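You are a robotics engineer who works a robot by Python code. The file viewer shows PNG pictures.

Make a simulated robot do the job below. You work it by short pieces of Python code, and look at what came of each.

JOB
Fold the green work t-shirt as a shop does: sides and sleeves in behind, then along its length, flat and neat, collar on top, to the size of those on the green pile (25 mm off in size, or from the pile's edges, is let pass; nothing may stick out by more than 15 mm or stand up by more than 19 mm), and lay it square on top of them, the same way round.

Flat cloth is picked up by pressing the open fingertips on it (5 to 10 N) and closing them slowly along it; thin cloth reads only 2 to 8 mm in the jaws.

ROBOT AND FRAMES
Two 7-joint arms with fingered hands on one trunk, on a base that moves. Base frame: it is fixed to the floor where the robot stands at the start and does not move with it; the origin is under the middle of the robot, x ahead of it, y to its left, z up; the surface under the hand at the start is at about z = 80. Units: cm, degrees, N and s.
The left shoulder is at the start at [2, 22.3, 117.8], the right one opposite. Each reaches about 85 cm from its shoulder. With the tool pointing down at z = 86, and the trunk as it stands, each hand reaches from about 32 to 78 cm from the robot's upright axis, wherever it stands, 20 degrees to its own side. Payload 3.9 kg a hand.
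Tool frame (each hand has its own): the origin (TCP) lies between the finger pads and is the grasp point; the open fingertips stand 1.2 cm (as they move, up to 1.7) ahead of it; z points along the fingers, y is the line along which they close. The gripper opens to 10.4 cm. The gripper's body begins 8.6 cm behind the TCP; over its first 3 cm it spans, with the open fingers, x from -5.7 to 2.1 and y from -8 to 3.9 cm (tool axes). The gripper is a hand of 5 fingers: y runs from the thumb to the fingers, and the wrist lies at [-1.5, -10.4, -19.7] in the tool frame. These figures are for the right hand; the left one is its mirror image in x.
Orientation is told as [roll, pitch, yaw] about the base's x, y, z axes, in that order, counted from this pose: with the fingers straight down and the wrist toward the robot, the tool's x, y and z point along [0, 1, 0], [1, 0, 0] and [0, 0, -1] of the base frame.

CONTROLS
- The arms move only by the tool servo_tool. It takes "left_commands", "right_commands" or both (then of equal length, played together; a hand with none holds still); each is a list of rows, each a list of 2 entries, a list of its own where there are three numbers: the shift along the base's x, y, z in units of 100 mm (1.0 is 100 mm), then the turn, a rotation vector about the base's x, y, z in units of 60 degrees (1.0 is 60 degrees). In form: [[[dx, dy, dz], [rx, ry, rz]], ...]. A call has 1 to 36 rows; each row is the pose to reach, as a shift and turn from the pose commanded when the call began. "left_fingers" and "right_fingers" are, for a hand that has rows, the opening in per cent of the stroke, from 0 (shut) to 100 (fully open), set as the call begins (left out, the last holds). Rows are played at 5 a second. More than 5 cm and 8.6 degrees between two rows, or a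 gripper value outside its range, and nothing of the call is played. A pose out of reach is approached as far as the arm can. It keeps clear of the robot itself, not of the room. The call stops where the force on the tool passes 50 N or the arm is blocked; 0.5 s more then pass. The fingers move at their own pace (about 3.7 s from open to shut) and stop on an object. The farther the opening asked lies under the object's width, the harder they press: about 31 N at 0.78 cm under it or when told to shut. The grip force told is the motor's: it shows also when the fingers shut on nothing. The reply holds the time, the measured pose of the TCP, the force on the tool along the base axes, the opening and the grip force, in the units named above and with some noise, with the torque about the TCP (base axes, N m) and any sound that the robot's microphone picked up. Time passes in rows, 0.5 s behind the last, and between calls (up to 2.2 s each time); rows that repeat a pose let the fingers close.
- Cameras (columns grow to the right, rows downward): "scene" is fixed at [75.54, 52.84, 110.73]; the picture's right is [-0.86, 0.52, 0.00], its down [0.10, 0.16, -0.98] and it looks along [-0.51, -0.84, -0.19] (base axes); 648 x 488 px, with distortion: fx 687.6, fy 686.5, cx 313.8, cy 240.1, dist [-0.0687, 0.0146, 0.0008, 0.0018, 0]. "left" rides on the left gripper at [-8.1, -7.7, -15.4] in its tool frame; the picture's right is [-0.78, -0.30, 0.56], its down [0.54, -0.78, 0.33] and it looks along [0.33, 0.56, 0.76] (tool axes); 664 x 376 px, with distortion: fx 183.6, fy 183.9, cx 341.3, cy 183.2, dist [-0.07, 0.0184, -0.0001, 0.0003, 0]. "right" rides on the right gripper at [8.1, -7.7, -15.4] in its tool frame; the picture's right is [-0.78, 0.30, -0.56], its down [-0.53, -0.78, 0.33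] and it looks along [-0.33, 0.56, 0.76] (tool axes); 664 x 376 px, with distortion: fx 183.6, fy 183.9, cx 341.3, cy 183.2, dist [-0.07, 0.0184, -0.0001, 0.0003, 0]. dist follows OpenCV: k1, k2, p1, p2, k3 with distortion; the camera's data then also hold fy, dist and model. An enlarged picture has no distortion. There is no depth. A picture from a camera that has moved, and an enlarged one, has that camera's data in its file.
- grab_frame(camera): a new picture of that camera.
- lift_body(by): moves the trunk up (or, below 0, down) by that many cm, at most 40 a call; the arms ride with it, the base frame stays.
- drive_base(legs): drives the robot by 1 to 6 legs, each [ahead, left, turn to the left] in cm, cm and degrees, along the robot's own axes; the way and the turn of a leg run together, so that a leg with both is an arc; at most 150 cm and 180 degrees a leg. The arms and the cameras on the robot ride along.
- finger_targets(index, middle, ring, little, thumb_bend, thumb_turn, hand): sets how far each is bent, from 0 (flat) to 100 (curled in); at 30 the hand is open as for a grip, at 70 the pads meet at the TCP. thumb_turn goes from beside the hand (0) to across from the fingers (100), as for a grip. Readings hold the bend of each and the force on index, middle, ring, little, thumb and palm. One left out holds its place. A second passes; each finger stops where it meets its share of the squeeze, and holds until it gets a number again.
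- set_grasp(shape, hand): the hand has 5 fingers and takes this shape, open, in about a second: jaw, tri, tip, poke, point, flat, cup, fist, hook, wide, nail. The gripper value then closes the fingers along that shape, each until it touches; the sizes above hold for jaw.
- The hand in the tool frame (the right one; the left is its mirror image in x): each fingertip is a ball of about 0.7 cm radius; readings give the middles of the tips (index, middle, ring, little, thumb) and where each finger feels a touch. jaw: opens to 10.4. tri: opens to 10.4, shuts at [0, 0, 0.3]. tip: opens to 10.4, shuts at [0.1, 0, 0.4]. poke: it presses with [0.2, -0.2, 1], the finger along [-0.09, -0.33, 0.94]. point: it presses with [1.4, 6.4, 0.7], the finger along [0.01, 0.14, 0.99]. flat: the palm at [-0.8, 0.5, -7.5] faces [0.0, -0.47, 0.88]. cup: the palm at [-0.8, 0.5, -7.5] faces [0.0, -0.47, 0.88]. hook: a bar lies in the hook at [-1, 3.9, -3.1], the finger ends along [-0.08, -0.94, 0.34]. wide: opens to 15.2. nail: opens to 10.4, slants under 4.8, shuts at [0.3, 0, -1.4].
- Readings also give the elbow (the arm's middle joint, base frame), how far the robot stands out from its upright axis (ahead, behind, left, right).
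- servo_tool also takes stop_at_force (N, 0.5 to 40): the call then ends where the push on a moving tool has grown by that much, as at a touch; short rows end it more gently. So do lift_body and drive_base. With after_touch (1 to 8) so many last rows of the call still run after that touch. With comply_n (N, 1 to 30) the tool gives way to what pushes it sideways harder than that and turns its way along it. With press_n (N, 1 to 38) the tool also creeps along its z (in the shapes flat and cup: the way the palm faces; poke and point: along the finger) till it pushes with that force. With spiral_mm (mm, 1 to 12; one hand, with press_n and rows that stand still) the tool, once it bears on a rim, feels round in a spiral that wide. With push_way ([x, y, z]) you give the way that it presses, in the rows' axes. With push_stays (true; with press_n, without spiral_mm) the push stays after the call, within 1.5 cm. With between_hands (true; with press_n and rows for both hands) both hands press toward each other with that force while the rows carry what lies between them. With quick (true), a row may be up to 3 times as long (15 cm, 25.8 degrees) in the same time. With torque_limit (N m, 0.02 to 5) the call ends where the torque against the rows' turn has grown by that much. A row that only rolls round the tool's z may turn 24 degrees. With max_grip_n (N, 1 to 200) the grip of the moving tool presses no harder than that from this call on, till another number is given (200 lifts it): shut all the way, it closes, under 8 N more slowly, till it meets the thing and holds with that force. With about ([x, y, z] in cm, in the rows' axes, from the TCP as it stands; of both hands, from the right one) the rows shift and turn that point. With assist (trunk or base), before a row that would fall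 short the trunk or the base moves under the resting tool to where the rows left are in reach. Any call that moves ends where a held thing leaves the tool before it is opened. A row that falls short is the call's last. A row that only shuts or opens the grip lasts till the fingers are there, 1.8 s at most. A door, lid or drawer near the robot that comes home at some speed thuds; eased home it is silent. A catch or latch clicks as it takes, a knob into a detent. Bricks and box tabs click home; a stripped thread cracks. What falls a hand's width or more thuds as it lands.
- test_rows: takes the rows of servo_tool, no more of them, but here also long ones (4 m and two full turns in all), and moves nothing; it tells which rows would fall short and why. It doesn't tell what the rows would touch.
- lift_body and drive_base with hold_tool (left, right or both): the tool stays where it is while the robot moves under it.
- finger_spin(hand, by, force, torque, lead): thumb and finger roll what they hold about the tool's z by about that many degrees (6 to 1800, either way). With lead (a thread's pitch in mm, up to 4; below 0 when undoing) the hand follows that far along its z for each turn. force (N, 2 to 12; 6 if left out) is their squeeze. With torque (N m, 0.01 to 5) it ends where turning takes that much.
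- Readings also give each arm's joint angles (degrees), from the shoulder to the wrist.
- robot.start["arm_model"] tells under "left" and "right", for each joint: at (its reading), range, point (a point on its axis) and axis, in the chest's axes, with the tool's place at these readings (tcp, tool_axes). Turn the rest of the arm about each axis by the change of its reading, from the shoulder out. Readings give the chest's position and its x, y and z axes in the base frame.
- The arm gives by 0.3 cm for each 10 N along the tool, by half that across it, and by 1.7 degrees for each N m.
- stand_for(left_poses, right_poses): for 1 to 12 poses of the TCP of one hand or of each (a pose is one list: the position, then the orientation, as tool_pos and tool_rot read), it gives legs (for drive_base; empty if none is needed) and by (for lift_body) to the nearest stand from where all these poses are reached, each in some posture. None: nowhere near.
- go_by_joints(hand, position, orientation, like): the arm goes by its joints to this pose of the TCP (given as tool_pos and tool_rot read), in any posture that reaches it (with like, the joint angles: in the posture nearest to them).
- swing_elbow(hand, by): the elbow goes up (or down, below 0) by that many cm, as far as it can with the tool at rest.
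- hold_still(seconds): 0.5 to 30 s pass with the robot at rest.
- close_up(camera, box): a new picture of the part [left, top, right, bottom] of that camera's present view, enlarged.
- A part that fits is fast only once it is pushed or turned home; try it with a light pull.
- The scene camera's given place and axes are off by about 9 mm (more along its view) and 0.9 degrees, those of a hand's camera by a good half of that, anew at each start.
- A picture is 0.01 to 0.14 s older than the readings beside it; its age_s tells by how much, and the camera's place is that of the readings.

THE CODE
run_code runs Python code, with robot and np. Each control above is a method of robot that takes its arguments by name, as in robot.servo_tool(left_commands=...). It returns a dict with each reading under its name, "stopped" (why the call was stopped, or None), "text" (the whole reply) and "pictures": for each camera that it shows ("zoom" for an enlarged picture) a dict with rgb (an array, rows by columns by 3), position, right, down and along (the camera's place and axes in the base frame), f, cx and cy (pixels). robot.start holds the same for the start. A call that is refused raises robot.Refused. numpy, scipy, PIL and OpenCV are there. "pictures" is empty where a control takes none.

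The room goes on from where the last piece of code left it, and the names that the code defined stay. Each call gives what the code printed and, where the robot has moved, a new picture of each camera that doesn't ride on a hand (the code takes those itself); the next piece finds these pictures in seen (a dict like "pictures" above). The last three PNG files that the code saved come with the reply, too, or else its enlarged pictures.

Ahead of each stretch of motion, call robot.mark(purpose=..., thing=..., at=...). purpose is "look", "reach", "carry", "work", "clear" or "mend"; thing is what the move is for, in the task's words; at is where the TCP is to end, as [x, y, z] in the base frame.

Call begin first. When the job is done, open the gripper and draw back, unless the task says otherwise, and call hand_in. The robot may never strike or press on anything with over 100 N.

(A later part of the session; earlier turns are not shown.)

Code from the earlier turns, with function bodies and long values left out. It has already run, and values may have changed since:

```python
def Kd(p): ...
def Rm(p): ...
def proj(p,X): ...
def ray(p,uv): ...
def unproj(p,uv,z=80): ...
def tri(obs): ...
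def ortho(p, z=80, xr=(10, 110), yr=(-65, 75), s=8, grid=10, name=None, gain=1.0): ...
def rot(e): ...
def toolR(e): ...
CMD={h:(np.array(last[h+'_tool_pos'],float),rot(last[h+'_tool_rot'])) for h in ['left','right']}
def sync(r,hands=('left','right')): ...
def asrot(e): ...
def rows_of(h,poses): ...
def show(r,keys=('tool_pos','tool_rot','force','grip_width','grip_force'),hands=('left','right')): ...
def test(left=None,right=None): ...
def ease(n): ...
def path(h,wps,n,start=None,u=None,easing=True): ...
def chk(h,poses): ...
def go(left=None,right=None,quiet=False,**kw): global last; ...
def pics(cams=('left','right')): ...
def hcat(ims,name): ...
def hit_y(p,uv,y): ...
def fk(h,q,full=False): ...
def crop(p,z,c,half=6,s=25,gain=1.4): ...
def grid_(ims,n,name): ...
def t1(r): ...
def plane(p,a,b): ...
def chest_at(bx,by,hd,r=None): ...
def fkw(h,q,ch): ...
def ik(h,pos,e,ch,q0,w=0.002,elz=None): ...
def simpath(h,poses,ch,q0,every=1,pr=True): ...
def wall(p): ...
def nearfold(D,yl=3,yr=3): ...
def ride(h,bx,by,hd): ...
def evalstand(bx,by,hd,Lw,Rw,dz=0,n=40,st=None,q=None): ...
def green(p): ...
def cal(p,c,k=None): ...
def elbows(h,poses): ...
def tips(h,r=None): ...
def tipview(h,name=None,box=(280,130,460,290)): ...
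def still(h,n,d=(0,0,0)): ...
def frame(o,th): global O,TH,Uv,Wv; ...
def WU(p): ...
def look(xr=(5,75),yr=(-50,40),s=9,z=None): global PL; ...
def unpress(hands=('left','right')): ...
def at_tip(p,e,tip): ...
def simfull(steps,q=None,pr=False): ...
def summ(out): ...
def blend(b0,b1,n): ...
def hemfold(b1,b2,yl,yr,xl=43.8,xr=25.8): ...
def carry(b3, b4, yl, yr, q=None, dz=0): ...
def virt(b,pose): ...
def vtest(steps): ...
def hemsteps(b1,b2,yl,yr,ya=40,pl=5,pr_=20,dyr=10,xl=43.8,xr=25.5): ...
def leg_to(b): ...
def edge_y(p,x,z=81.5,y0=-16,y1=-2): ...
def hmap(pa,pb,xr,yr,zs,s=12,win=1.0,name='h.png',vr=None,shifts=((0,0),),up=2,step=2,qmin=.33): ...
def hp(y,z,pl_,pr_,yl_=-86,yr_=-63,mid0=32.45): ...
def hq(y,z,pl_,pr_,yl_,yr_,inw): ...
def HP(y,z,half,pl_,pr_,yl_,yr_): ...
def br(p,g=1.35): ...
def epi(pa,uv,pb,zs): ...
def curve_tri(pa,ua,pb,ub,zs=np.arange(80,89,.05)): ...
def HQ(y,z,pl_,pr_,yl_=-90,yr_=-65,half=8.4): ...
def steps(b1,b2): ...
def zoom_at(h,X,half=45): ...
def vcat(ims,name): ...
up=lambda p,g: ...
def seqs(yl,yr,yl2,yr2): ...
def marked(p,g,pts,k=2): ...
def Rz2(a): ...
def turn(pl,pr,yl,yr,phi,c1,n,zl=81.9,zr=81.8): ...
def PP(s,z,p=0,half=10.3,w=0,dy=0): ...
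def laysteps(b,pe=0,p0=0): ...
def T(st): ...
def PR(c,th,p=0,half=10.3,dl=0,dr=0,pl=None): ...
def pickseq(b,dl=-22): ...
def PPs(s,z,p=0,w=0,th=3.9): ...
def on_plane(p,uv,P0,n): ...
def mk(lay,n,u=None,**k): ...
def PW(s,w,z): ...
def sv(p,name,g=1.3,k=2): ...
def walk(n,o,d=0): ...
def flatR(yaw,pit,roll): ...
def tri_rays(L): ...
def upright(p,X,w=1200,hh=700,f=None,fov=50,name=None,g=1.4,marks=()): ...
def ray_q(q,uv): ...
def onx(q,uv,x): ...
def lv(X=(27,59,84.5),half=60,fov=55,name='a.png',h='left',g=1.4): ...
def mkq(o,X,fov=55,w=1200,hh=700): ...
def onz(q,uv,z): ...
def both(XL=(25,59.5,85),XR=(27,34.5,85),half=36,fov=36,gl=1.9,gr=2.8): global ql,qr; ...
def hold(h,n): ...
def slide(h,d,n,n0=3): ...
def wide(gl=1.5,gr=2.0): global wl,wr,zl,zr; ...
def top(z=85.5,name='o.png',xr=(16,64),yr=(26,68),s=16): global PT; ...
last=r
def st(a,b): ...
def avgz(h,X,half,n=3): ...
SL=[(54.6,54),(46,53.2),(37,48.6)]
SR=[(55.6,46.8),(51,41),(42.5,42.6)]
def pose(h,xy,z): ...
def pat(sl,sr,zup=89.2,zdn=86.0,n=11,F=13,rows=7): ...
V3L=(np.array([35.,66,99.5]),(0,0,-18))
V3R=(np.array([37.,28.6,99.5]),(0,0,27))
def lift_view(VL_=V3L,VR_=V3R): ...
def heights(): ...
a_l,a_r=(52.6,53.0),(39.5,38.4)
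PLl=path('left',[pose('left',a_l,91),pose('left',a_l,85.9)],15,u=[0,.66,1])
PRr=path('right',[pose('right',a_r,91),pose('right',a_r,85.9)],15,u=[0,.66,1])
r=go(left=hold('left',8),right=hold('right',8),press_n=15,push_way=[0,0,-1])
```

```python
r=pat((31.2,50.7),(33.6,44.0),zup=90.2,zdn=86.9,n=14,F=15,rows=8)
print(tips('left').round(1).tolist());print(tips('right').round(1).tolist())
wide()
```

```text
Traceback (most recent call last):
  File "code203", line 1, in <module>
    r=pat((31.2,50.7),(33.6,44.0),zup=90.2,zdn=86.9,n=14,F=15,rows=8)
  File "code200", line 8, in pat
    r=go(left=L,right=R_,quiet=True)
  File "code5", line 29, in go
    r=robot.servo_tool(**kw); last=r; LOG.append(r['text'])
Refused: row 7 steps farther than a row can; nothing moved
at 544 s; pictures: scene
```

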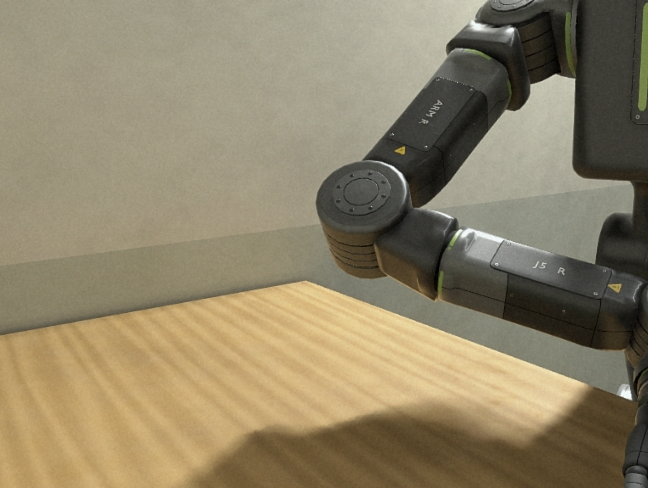

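```python
r=pat((31.2,50.7),(33.6,44.0),zup=90.2,zdn=86.9,n=18,F=15,rows=8)
print(tips('left').round(1).tolist());print(tips('right').round(1).tolist())
wide()
```

```text
t 552.1 stopped None
  left {'tool_pos': [24.98, 55.76, 79.08], 'tool_rot': [1.5, -22.5, -30.4], 'force': [-0.4, -0.6, 12.7], 'grip_width': 9.6, 'grip_force': 0.1}
  right {'tool_pos': [28.13, 38.1, 78.98], 'tool_rot': [-1.1, -23.0, 38.6], 'force': [2.0, 0.4, 14.2], 'grip_width': 0.0, 'grip_force': 0.1}
left [85.4 85.2 85.2 85.4 85.5] cop [33.9 52.8]
right [85.1 85.2 85.2 85.4 85.4] cop [34.2 41.6]
[[31.1, 50.8, 85.4], [33.4, 52.1, 85.2], [33.6, 54.4, 85.2], [32.5, 57.6, 85.4], [25.8, 50.3, 85.5]]
[[33.6, 44.0, 85.1], [35.9, 43.0, 85.2], [36.5, 40.6, 85.2], [35.7, 37.3, 85.4], [28.2, 43.3, 85.4]]
at 553 s; pictures: scene, a.png, b.png
```

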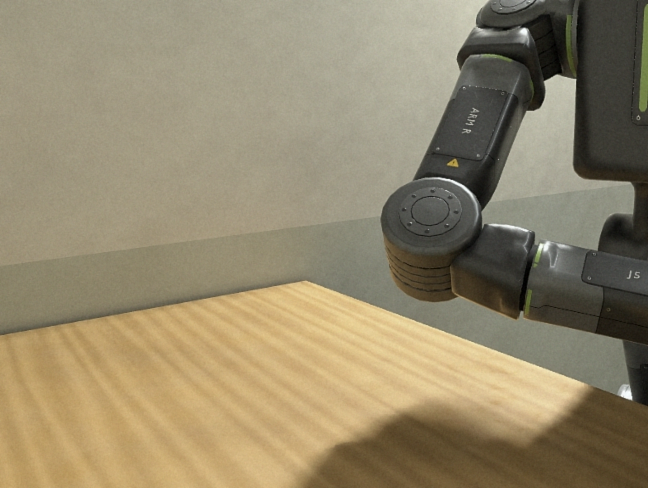

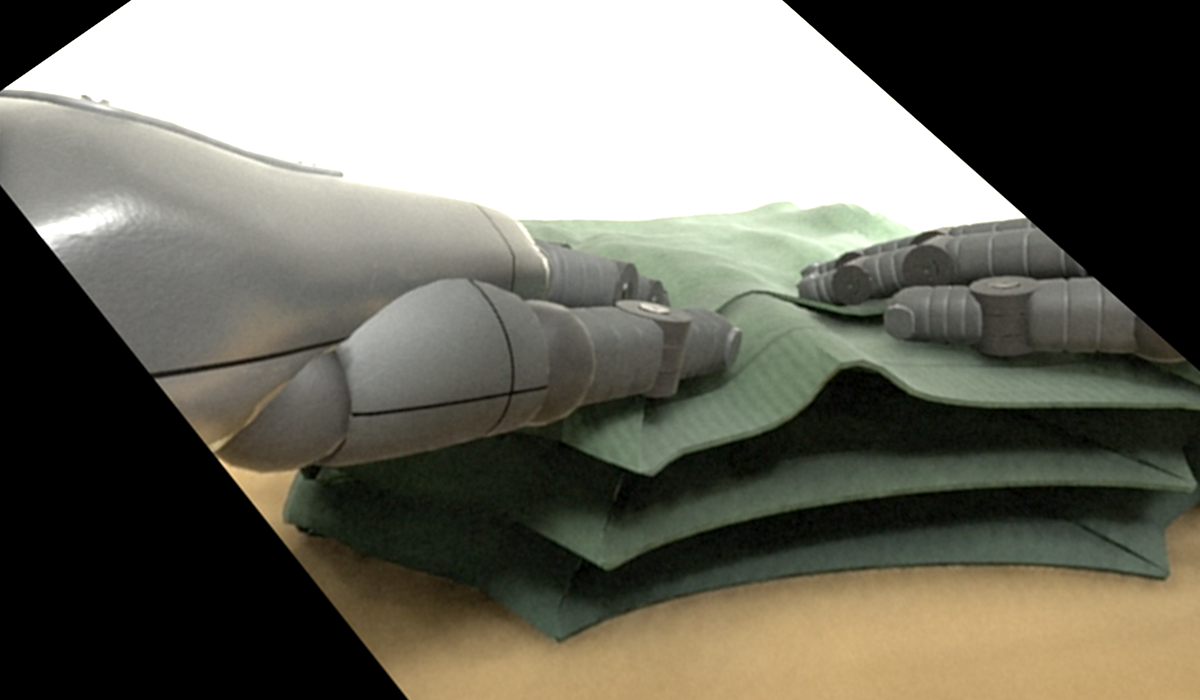

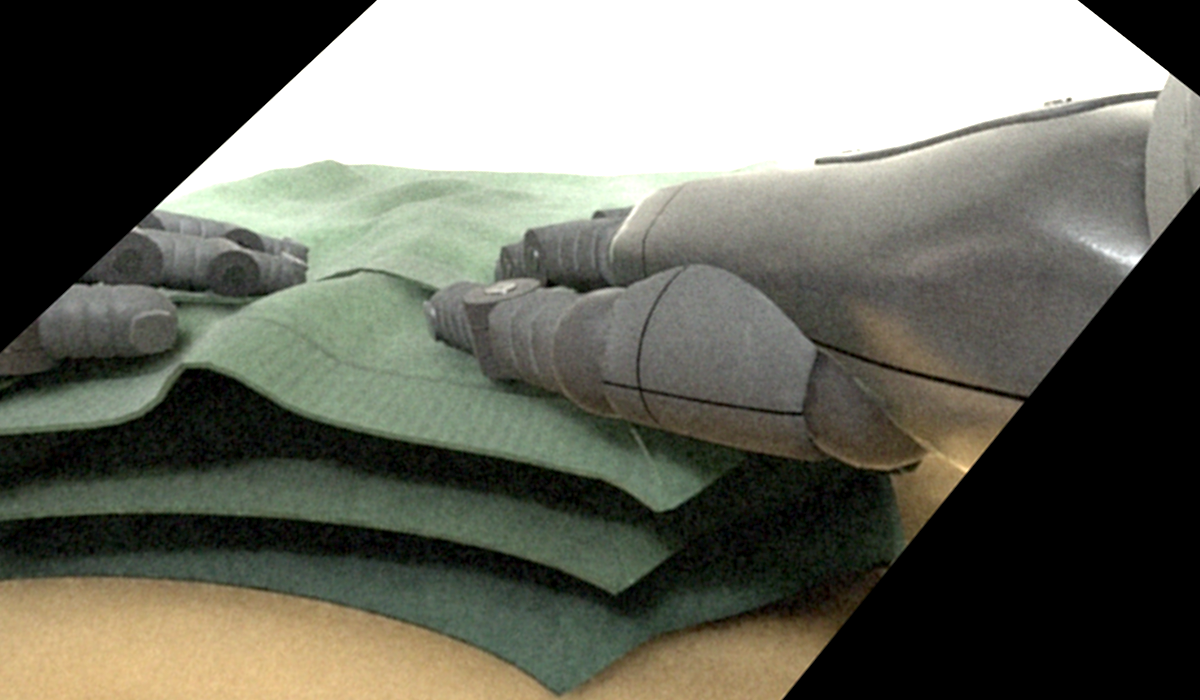

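```python
robot.mark(purpose='work',thing='green work t-shirt',at=(CMD['left'][0]+[-0.1,1.3,0]).round(1).tolist())
r=go(left=slide('left',(-0.1,1.3,0),6,n0=2),press_n=7,push_way=[0,0,-1])
print(tips('left').round(1).tolist())
wide()
```

```text
t 555.0 stopped None
  left {'tool_pos': [24.76, 56.72, 79.61], 'tool_rot': [1.3, -21.6, -31.3], 'force': [0.9, -6.1, 8.1], 'grip_width': 9.6, 'grip_force': 0.0}
  right {'tool_pos': [28.21, 38.13, 79.1], 'tool_rot': [-1.2, -23.2, 38.6], 'force': [3.3, 1.0, 15.9], 'grip_width': 9.6, 'grip_force': 0.1}
[[31.0, 51.4, 85.4], [33.0, 52.8, 85.3], [33.4, 55.1, 85.4], [32.4, 58.4, 86.0], [25.6, 51.3, 86.0]]
at 556 s; pictures: scene, a.png, b.png
```

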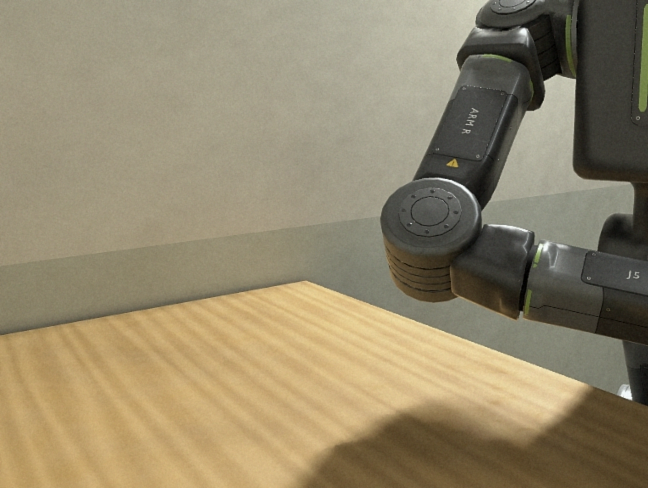

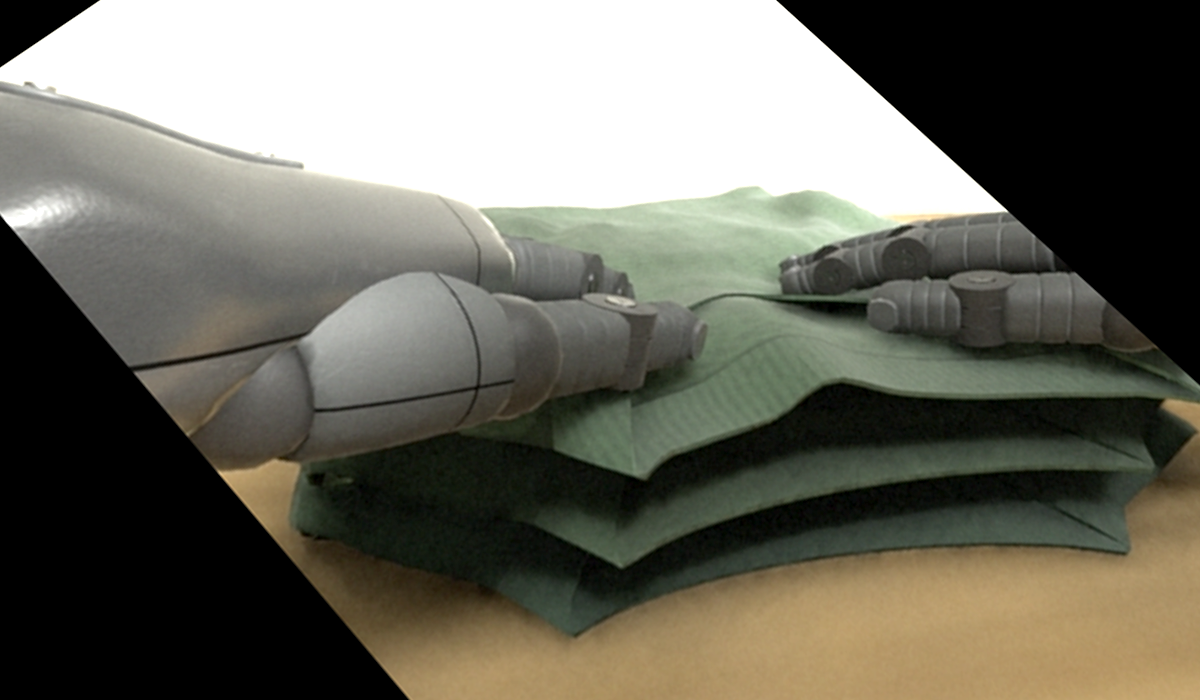

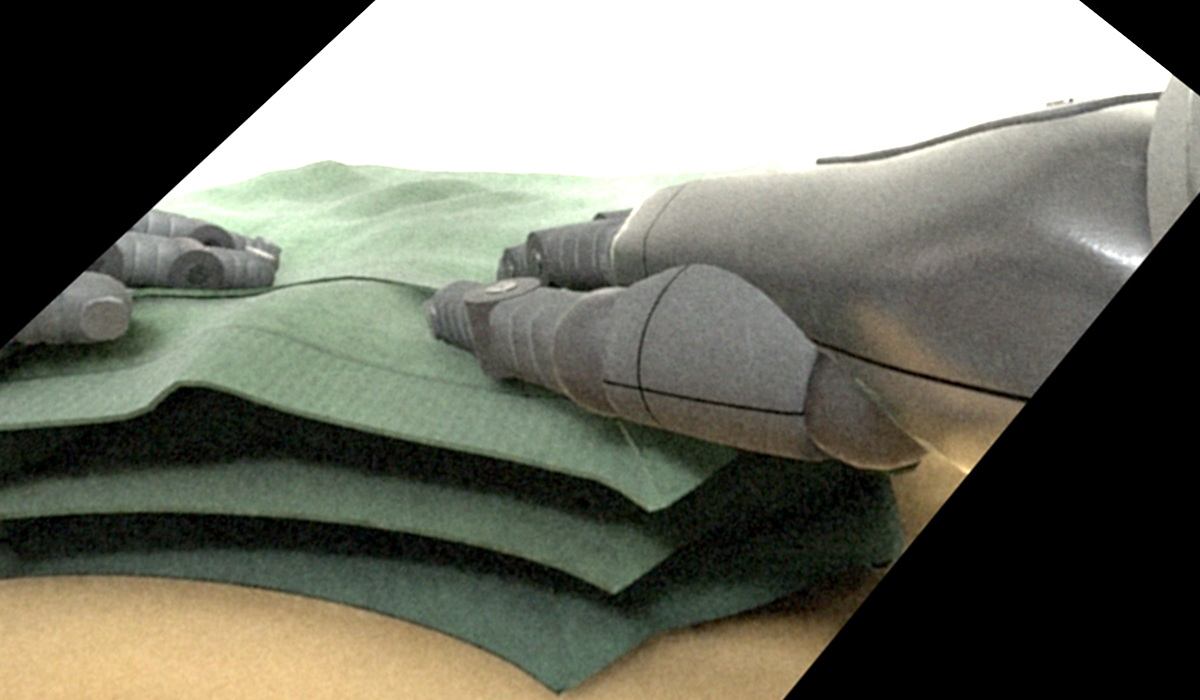

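```python
V4L=(np.array([36.5,66.5,101]),(0,-2,-17)); V4R=(np.array([39.,28.2,101]),(0,-2,25))
lift_view(V4L,V4R)
top(); HH=heights()
```

```text
t 560.3 stopped None
  left {'tool_pos': [36.49, 66.93, 100.39], 'tool_rot': [-0.3, -0.5, -16.2], 'force': [-0.2, -0.1, 0.0], 'grip_width': 9.6, 'grip_force': 0.0}
  right {'tool_pos': [39.01, 28.07, 100.12], 'tool_rot': [-0.3, 0.5, 25.0], 'force': [0.5, -0.6, 0.1], 'grip_width': 9.6, 'grip_force': 0.1}
[(0.5641647577285767, -2), (0.5514434576034546, -3), (0.4660874605178833, -1)]
[(0.5770283937454224, -2), (0.5527108907699585, -3), (0.46857118606567383, -1)]
at 560 s; pictures: scene, o.png, h0.png, h1.png
```

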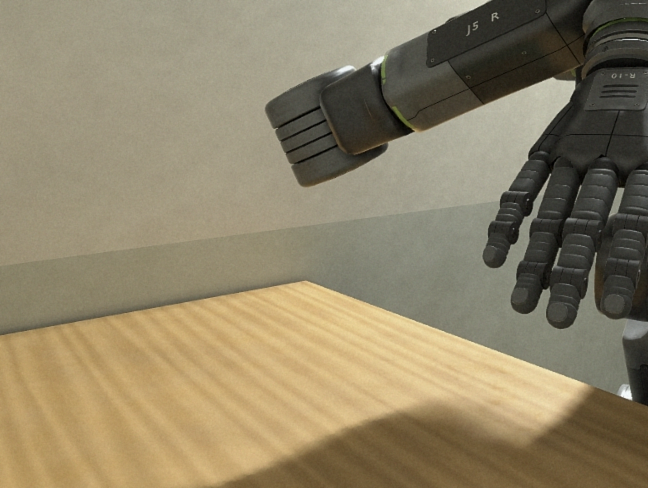

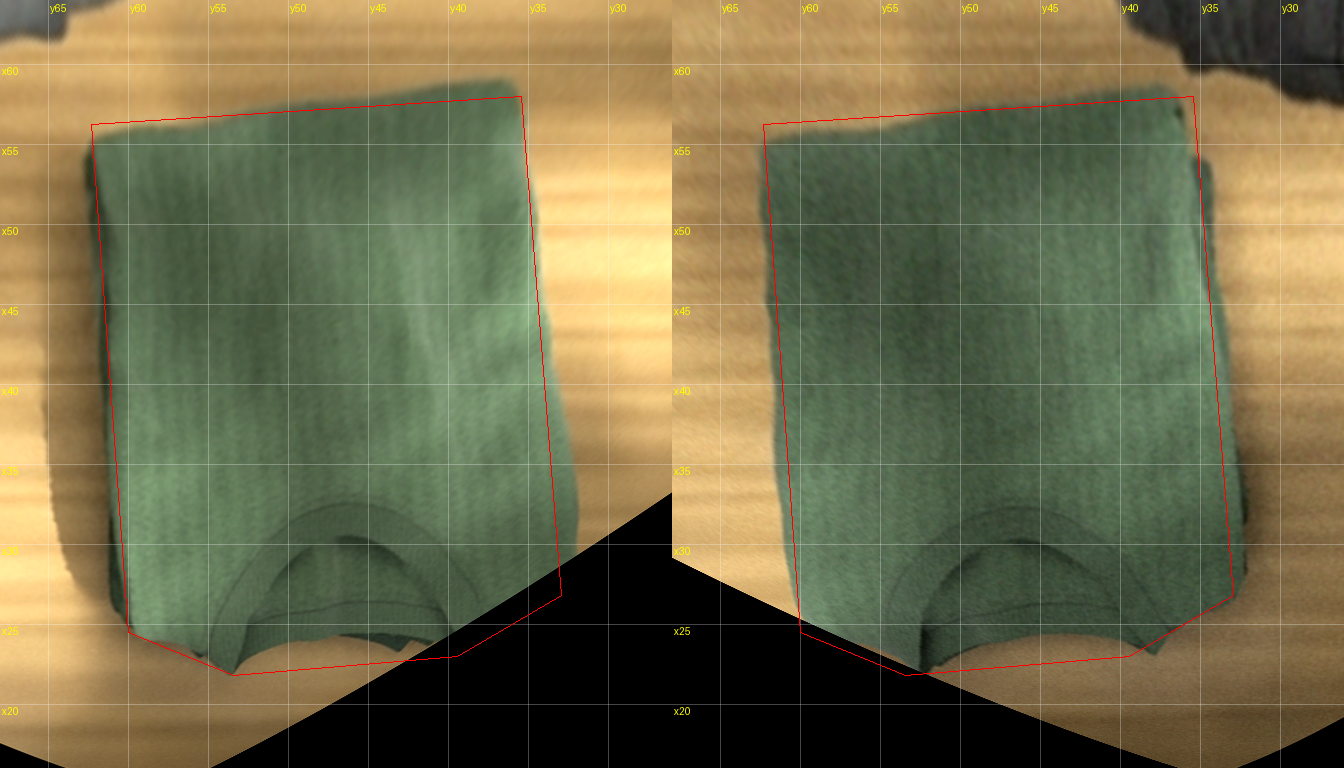

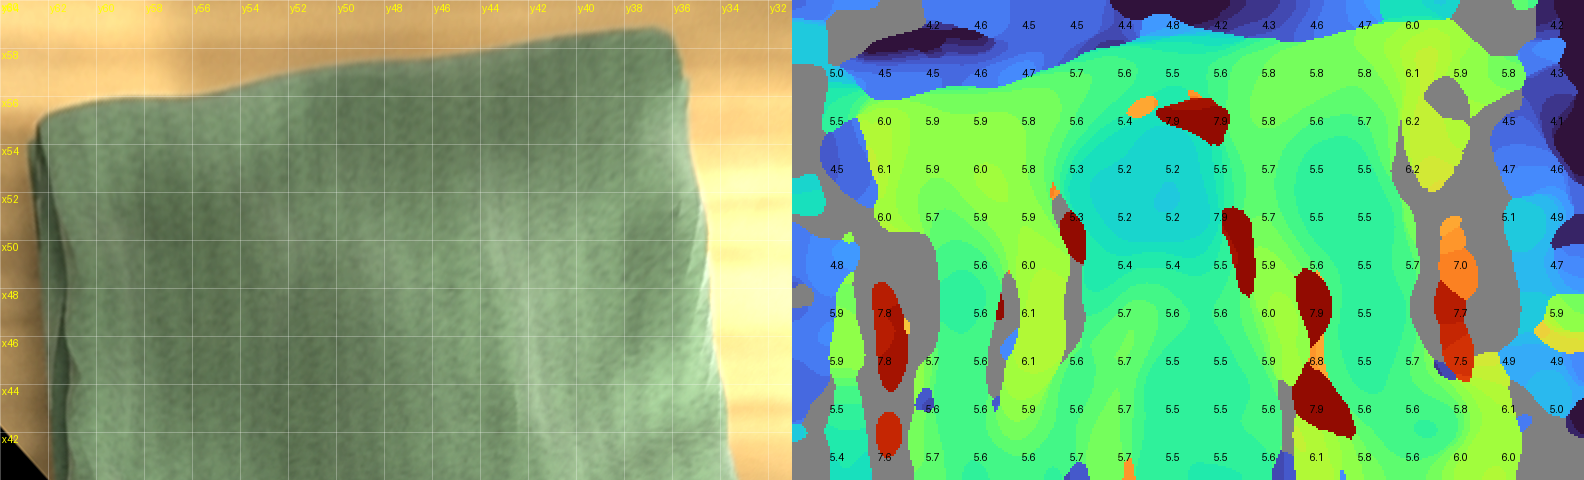

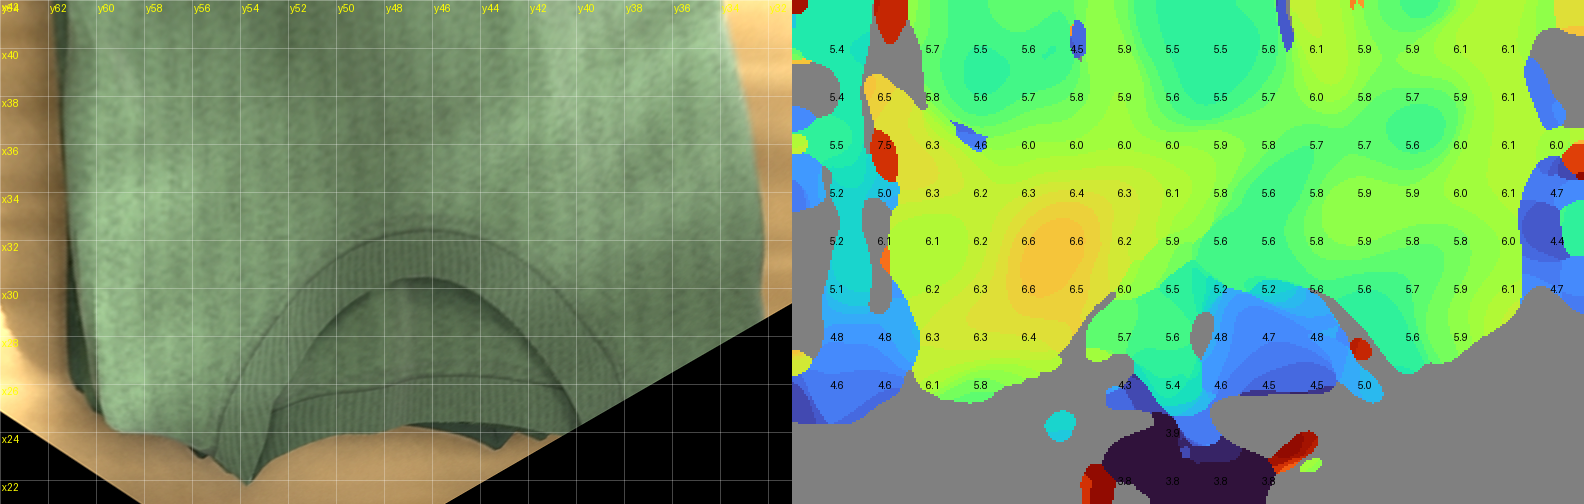

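```python
def ony(q,uv,y):
    v=ray_q(q,uv);return (q['position']+v*(y-q['position'][1])/v[1]).round(1)
print(wl['position'],wr['position'])
for uv in [(750,187),(815,191),(870,208),(785,197)]:
    print(uv,[ony(wl,uv,y).tolist() for y in (35,36,37,38)])
for uv in [(330,161),(270,173),(430,182)]:
    print(uv,[ony(wr,uv,y).tolist() for y in (52,56,60,61.5)])
# right edge from both top cameras at several heights
A_,B_=HH[0][2],HH[0][3]
ims=[]
for z in (85.5,86.2,87):
    ims+= [ortho(A_,z=z,xr=(38,60),yr=(31,41),s=22,grid=2,gain=1.4),ortho(B_,z=z,xr=(38,60),yr=(31,41),s=22,grid=2,gain=1.6)]
hcat(ims,'a.png')
zz=zoom_at('right',(45,36,85),half=50); sv(zz,'b.png',1.6)
zz=zoom_at('left',(40,60,85),half=75); sv(zz,'c.png',1.4)
```

```text
[ 9.40452978 56.30319845 90.59080221] [12.69628977 36.5480923  90.29689296]
(750, 187) [[61.5, 35.0, 86.2], [59.1, 36.0, 86.5], [56.6, 37.0, 86.7], [54.2, 38.0, 86.9]]
(815, 191) [[51.1, 35.0, 86.8], [49.2, 36.0, 87.0], [47.2, 37.0, 87.2], [45.3, 38.0, 87.3]]
(870, 208) [[44.8, 35.0, 86.4], [43.1, 36.0, 86.6], [41.5, 37.0, 86.8], [39.8, 38.0, 87.0]]
(785, 197) [[55.3, 35.0, 86.1], [53.2, 36.0, 86.3], [51.0, 37.0, 86.5], [48.9, 38.0, 86.7]]
(330, 161) [[35.9, 52.0, 88.0], [41.9, 56.0, 87.4], [47.9, 60.0, 86.8], [50.1, 61.5, 86.6]]
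(270, 173) [[32.6, 52.0, 87.9], [37.8, 56.0, 87.3], [42.9, 60.0, 86.7], [44.8, 61.5, 86.5]]
(430, 182) [[43.4, 52.0, 86.4], [51.4, 56.0, 85.4], [59.4, 60.0, 84.4], [62.3, 61.5, 84.1]]
at 560 s; pictures: a.png, b.png, c.png
```

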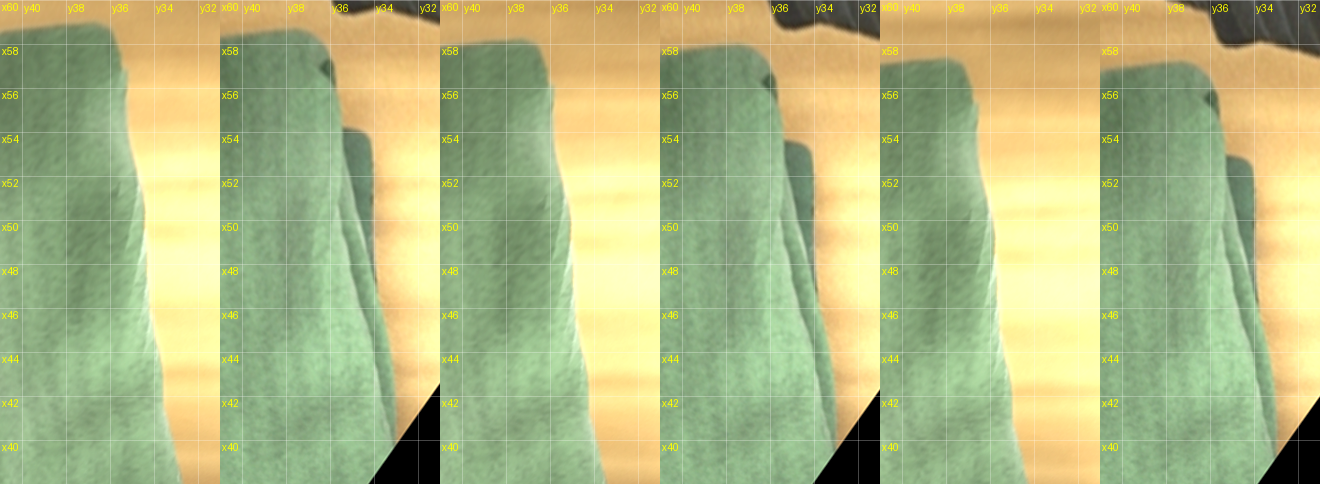

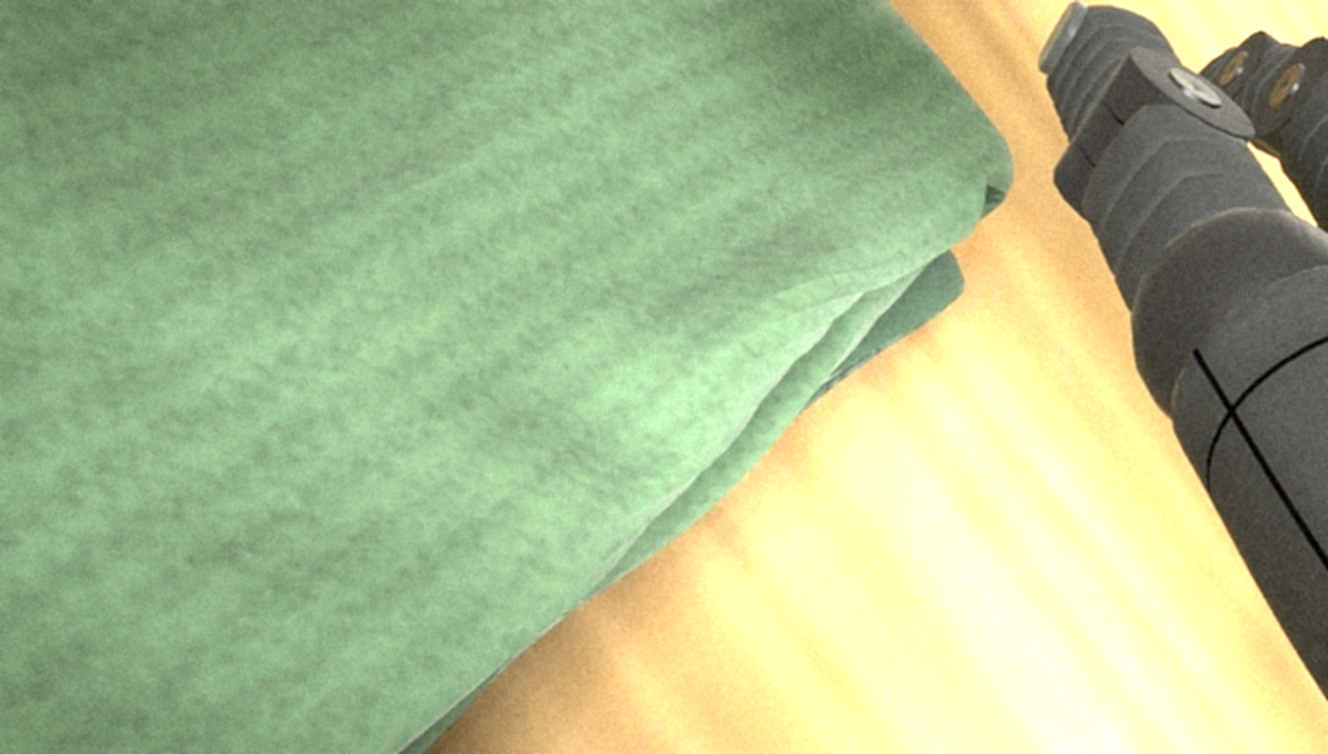

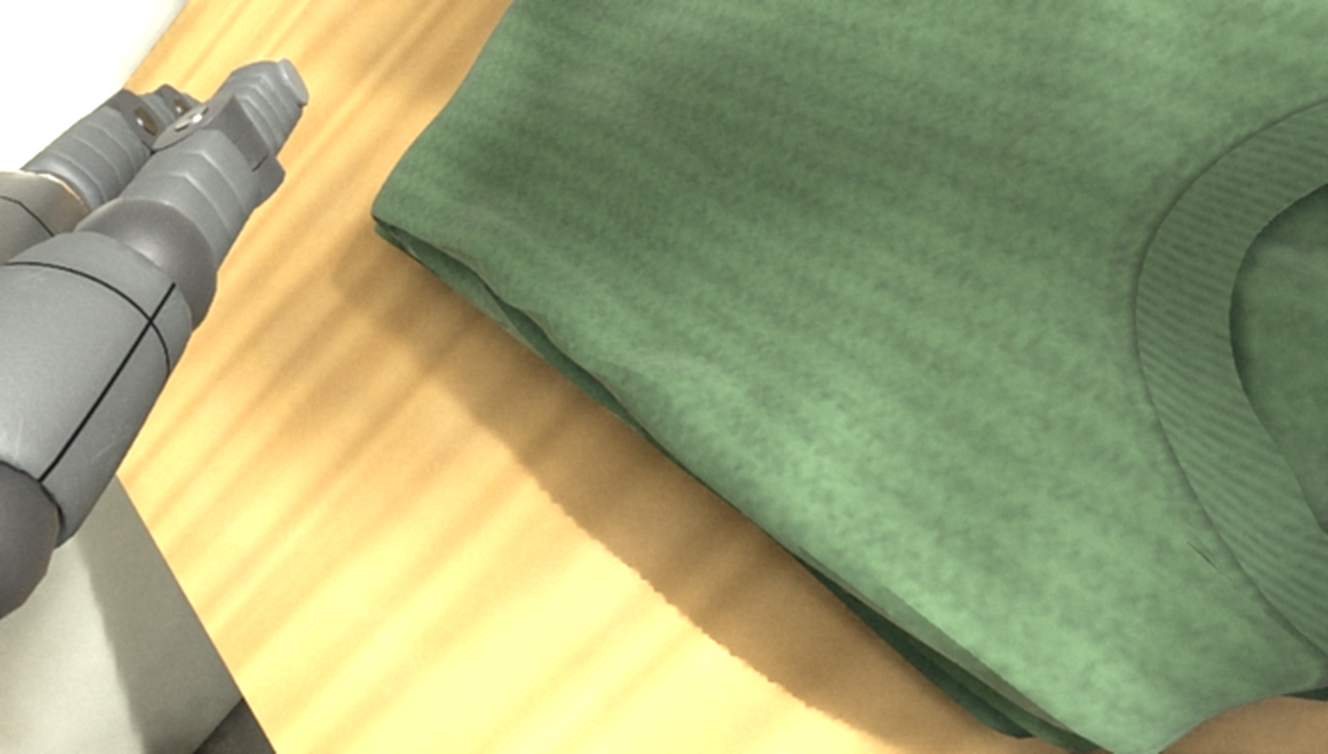

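```python
sync(last)
a_l,a_r=(47.6,59.2),(47.9,37.0)
PLl=path('left',[pose('left',a_l,91),pose('left',a_l,85.9)],15,u=[0,.66,1]);PRr=path('right',[pose('right',a_r,91),pose('right',a_r,85.9)],15,u=[0,.66,1])
print(test(left=PLl,right=PRr)['text'][:30])
robot.mark(purpose='work',thing='green work t-shirt',at=PRr[-1][0].round(1).tolist())
r=go(left=PLl,right=PRr)
assert not r['stopped']
r=go(left=hold('left',8),right=hold('right',8),press_n=13,push_way=[0,0,-1])
print(tips('left').round(1).tolist());print(tips('right').round(1).tolist())
zl=zoom_at('left',(47,38,85),half=45); wl,I=upright(zl,(47,40,85),fov=45,name='a.png',g=1.4)
zr=zoom_at('right',(47,58,85),half=45); wr,I=upright(zr,(47,56,85),fov=45,name='b.png',g=1.6)
```

```text
every row is in reach
left fin
t 563.8 stopped None
  left {'tool_pos': [41.49, 64.27, 79.97], 'tool_rot': [0.9, -22.9, -30.2], 'force': [-0.5, 0.2, 0.8], 'grip_width': 9.6, 'grip_force': 0.1}
  right {'tool_pos': [42.37, 31.13, 80.03], 'tool_rot': [-0.8, -22.5, 38.5], 'force': [0.5, -0.8, 0.9], 'grip_width': 9.6, 'grip_force': 0.1}
t 566.2 stopped None
  left {'tool_pos': [41.56, 64.13, 78.85], 'tool_rot': [1.0, -24.6, -30.2], 'force': [-0.2, -0.4, 11.1], 'grip_width': 0.0, 'grip_force': 0.1}
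  right {'tool_pos': [42.42, 31.14, 79.0], 'tool_rot': [-0.5, -24.2, 38.3], 'force': [2.1, 0.4, 10.9], 'grip_width': 0.0, 'grip_force': 0.1}
[[47.7, 59.2, 85.2], [49.8, 60.7, 85.2], [49.9, 63.1, 85.1], [48.9, 66.2, 85.4], [42.3, 59.0, 85.5]]
[[47.8, 37.0, 85.3], [50.1, 35.8, 85.3], [50.4, 33.5, 84.7], [50.0, 30.1, 85.4], [42.5, 36.4, 85.6]]
at 567 s; pictures: scene, a.png, b.png
```

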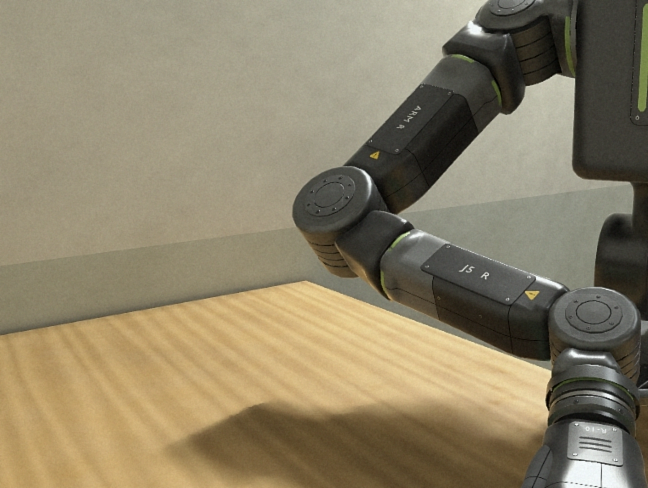

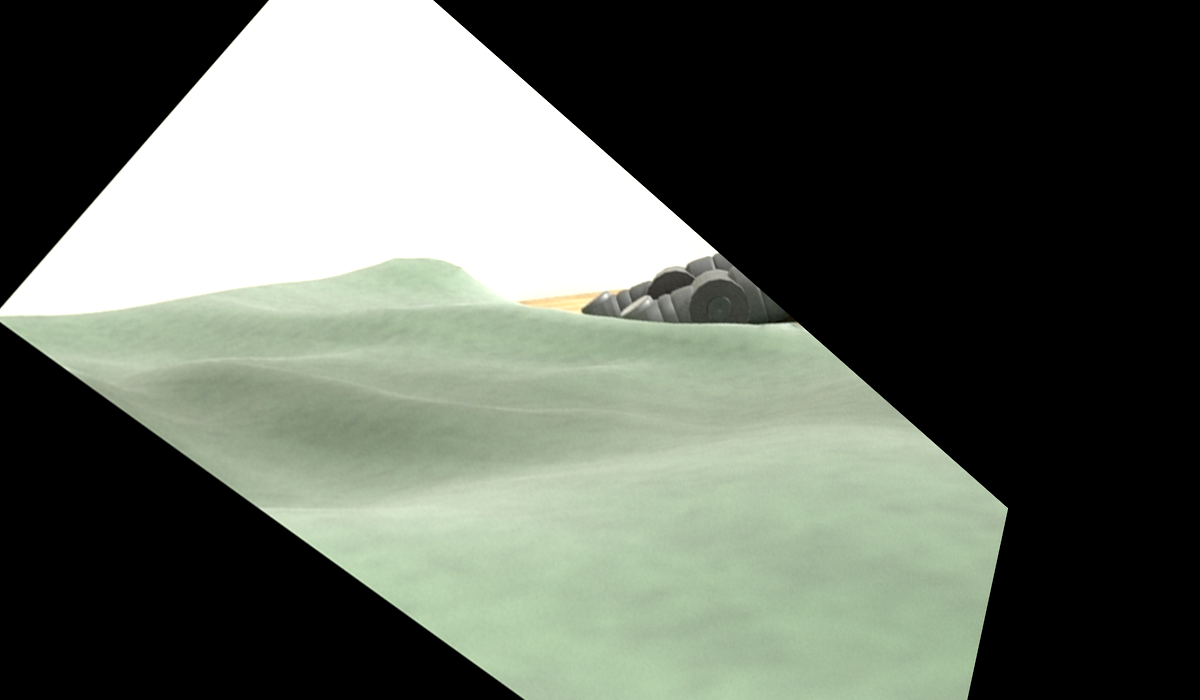

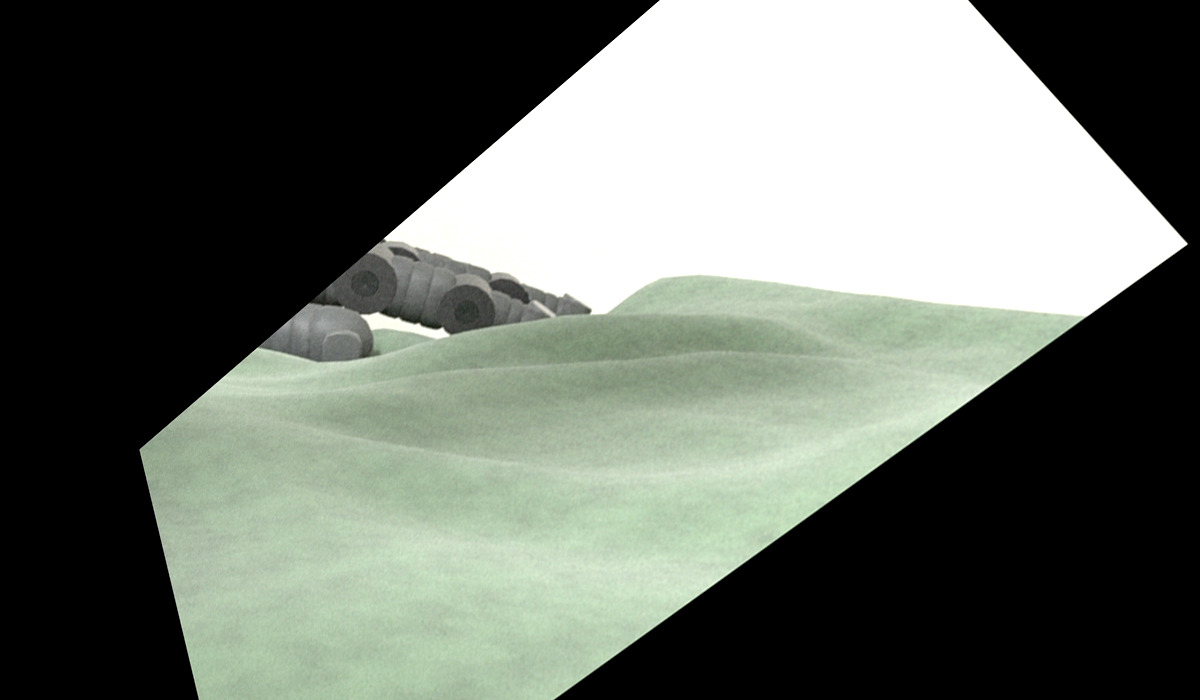

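```python
print(wl['position'],wr['position'])
for uv in [(410,259),(460,266),(250,288),(100,314)]:
    print(uv,[ony(wl,uv,y).tolist() for y in (36,37,38)],onx(wl,uv,57))
for uv in [(690,276),(660,279),(900,300),(600,315)]:
    print(uv,[ony(wr,uv,y).tolist() for y in (54,60,61.5)],onx(wr,uv,55))
```

```text
[25.77727115 63.76361363 89.2400583 ] [26.87446685 29.31295592 90.11742313]
(410, 259) [[58.0, 36.0, 86.3], [56.8, 37.0, 86.4], [55.7, 38.0, 86.5]] [57.  36.9 86.4]
(460, 266) [[55.9, 36.0, 86.2], [54.8, 37.0, 86.3], [53.7, 38.0, 86.4]] [57.  34.9 86.1]
(250, 288) [[66.0, 36.0, 85.0], [64.6, 37.0, 85.1], [63.1, 38.0, 85.3]] [57.  42.2 85.9]
(100, 314) [[75.7, 36.0, 83.4], [73.9, 37.0, 83.6], [72.1, 38.0, 83.8]] [57.  46.4 85.6]
(690, 276) [[48.0, 54.0, 86.8], [53.2, 60.0, 86.0], [54.5, 61.5, 85.8]] [55.  62.1 85.8]
(660, 279) [[47.2, 54.0, 86.8], [52.1, 60.0, 86.0], [53.3, 61.5, 85.8]] [55.  63.6 85.5]
(900, 300) [[55.1, 54.0, 85.8], [61.9, 60.0, 84.7], [63.6, 61.5, 84.5]] [55.  53.9 85.8]
(600, 315) [[45.5, 54.0, 86.1], [50.0, 60.0, 85.2], [51.1, 61.5, 84.9]] [55.  66.6 84.1]
at 567 s; pictures: none, as the robot has not moved
```

```python
r=pat(None,(54.3,38.3),zup=89.8,zdn=86.7,n=11,F=13,rows=8)
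print(tips('right').round(1).tolist())
if not r['stopped']:
    V5L=(np.array([36.,67,102]),(0,-2,-17)); V5R=(np.array([38.5,28,102]),(0,-2,25))
    lift_view(V5L,V5R)
    top(); HH=heights()
```

```text
t 572.2 stopped None
  left {'tool_pos': [41.57, 64.11, 78.93], 'tool_rot': [1.1, -24.8, -30.3], 'force': [0.7, -0.7, 11.2], 'grip_width': 9.6, 'grip_force': 0.1}
  right {'tool_pos': [48.87, 32.36, 79.07], 'tool_rot': [-1.2, -22.7, 38.5], 'force': [0.0, -1.8, 10.9], 'grip_width': 9.6, 'grip_force': 0.1}
left [85.3 85.2 85.3 85.5 85.5] cop [48.3 59.2]
right [85.5 85.3 84.6 85.4 85.5] cop [53.6 38.3]
[[54.3, 38.3, 85.5], [56.6, 37.3, 85.3], [57.0, 34.8, 84.6], [56.5, 31.5, 85.4], [49.1, 37.8, 85.5]]
t 575.8 stopped None
  left {'tool_pos': [35.85, 67.15, 101.11], 'tool_rot': [0.1, -0.1, -17.3], 'force': [0.1, 0.2, -0.5], 'grip_width': 0.0, 'grip_force': 0.0}
  right {'tool_pos': [38.42, 28.02, 101.29], 'tool_rot': [-0.2, -0.2, 24.9], 'force': [0.6, -0.5, 0.3], 'grip_width': 9.6, 'grip_force': 0.1}
[(0.5953421592712402, -2), (0.572603702545166, -3), (0.4974633753299713, -1)]
[(0.5948837995529175, -2), (0.5735941529273987, -3), (0.48431113362312317, -1)]
at 576 s; pictures: scene, o.png, h0.png, h1.png
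```

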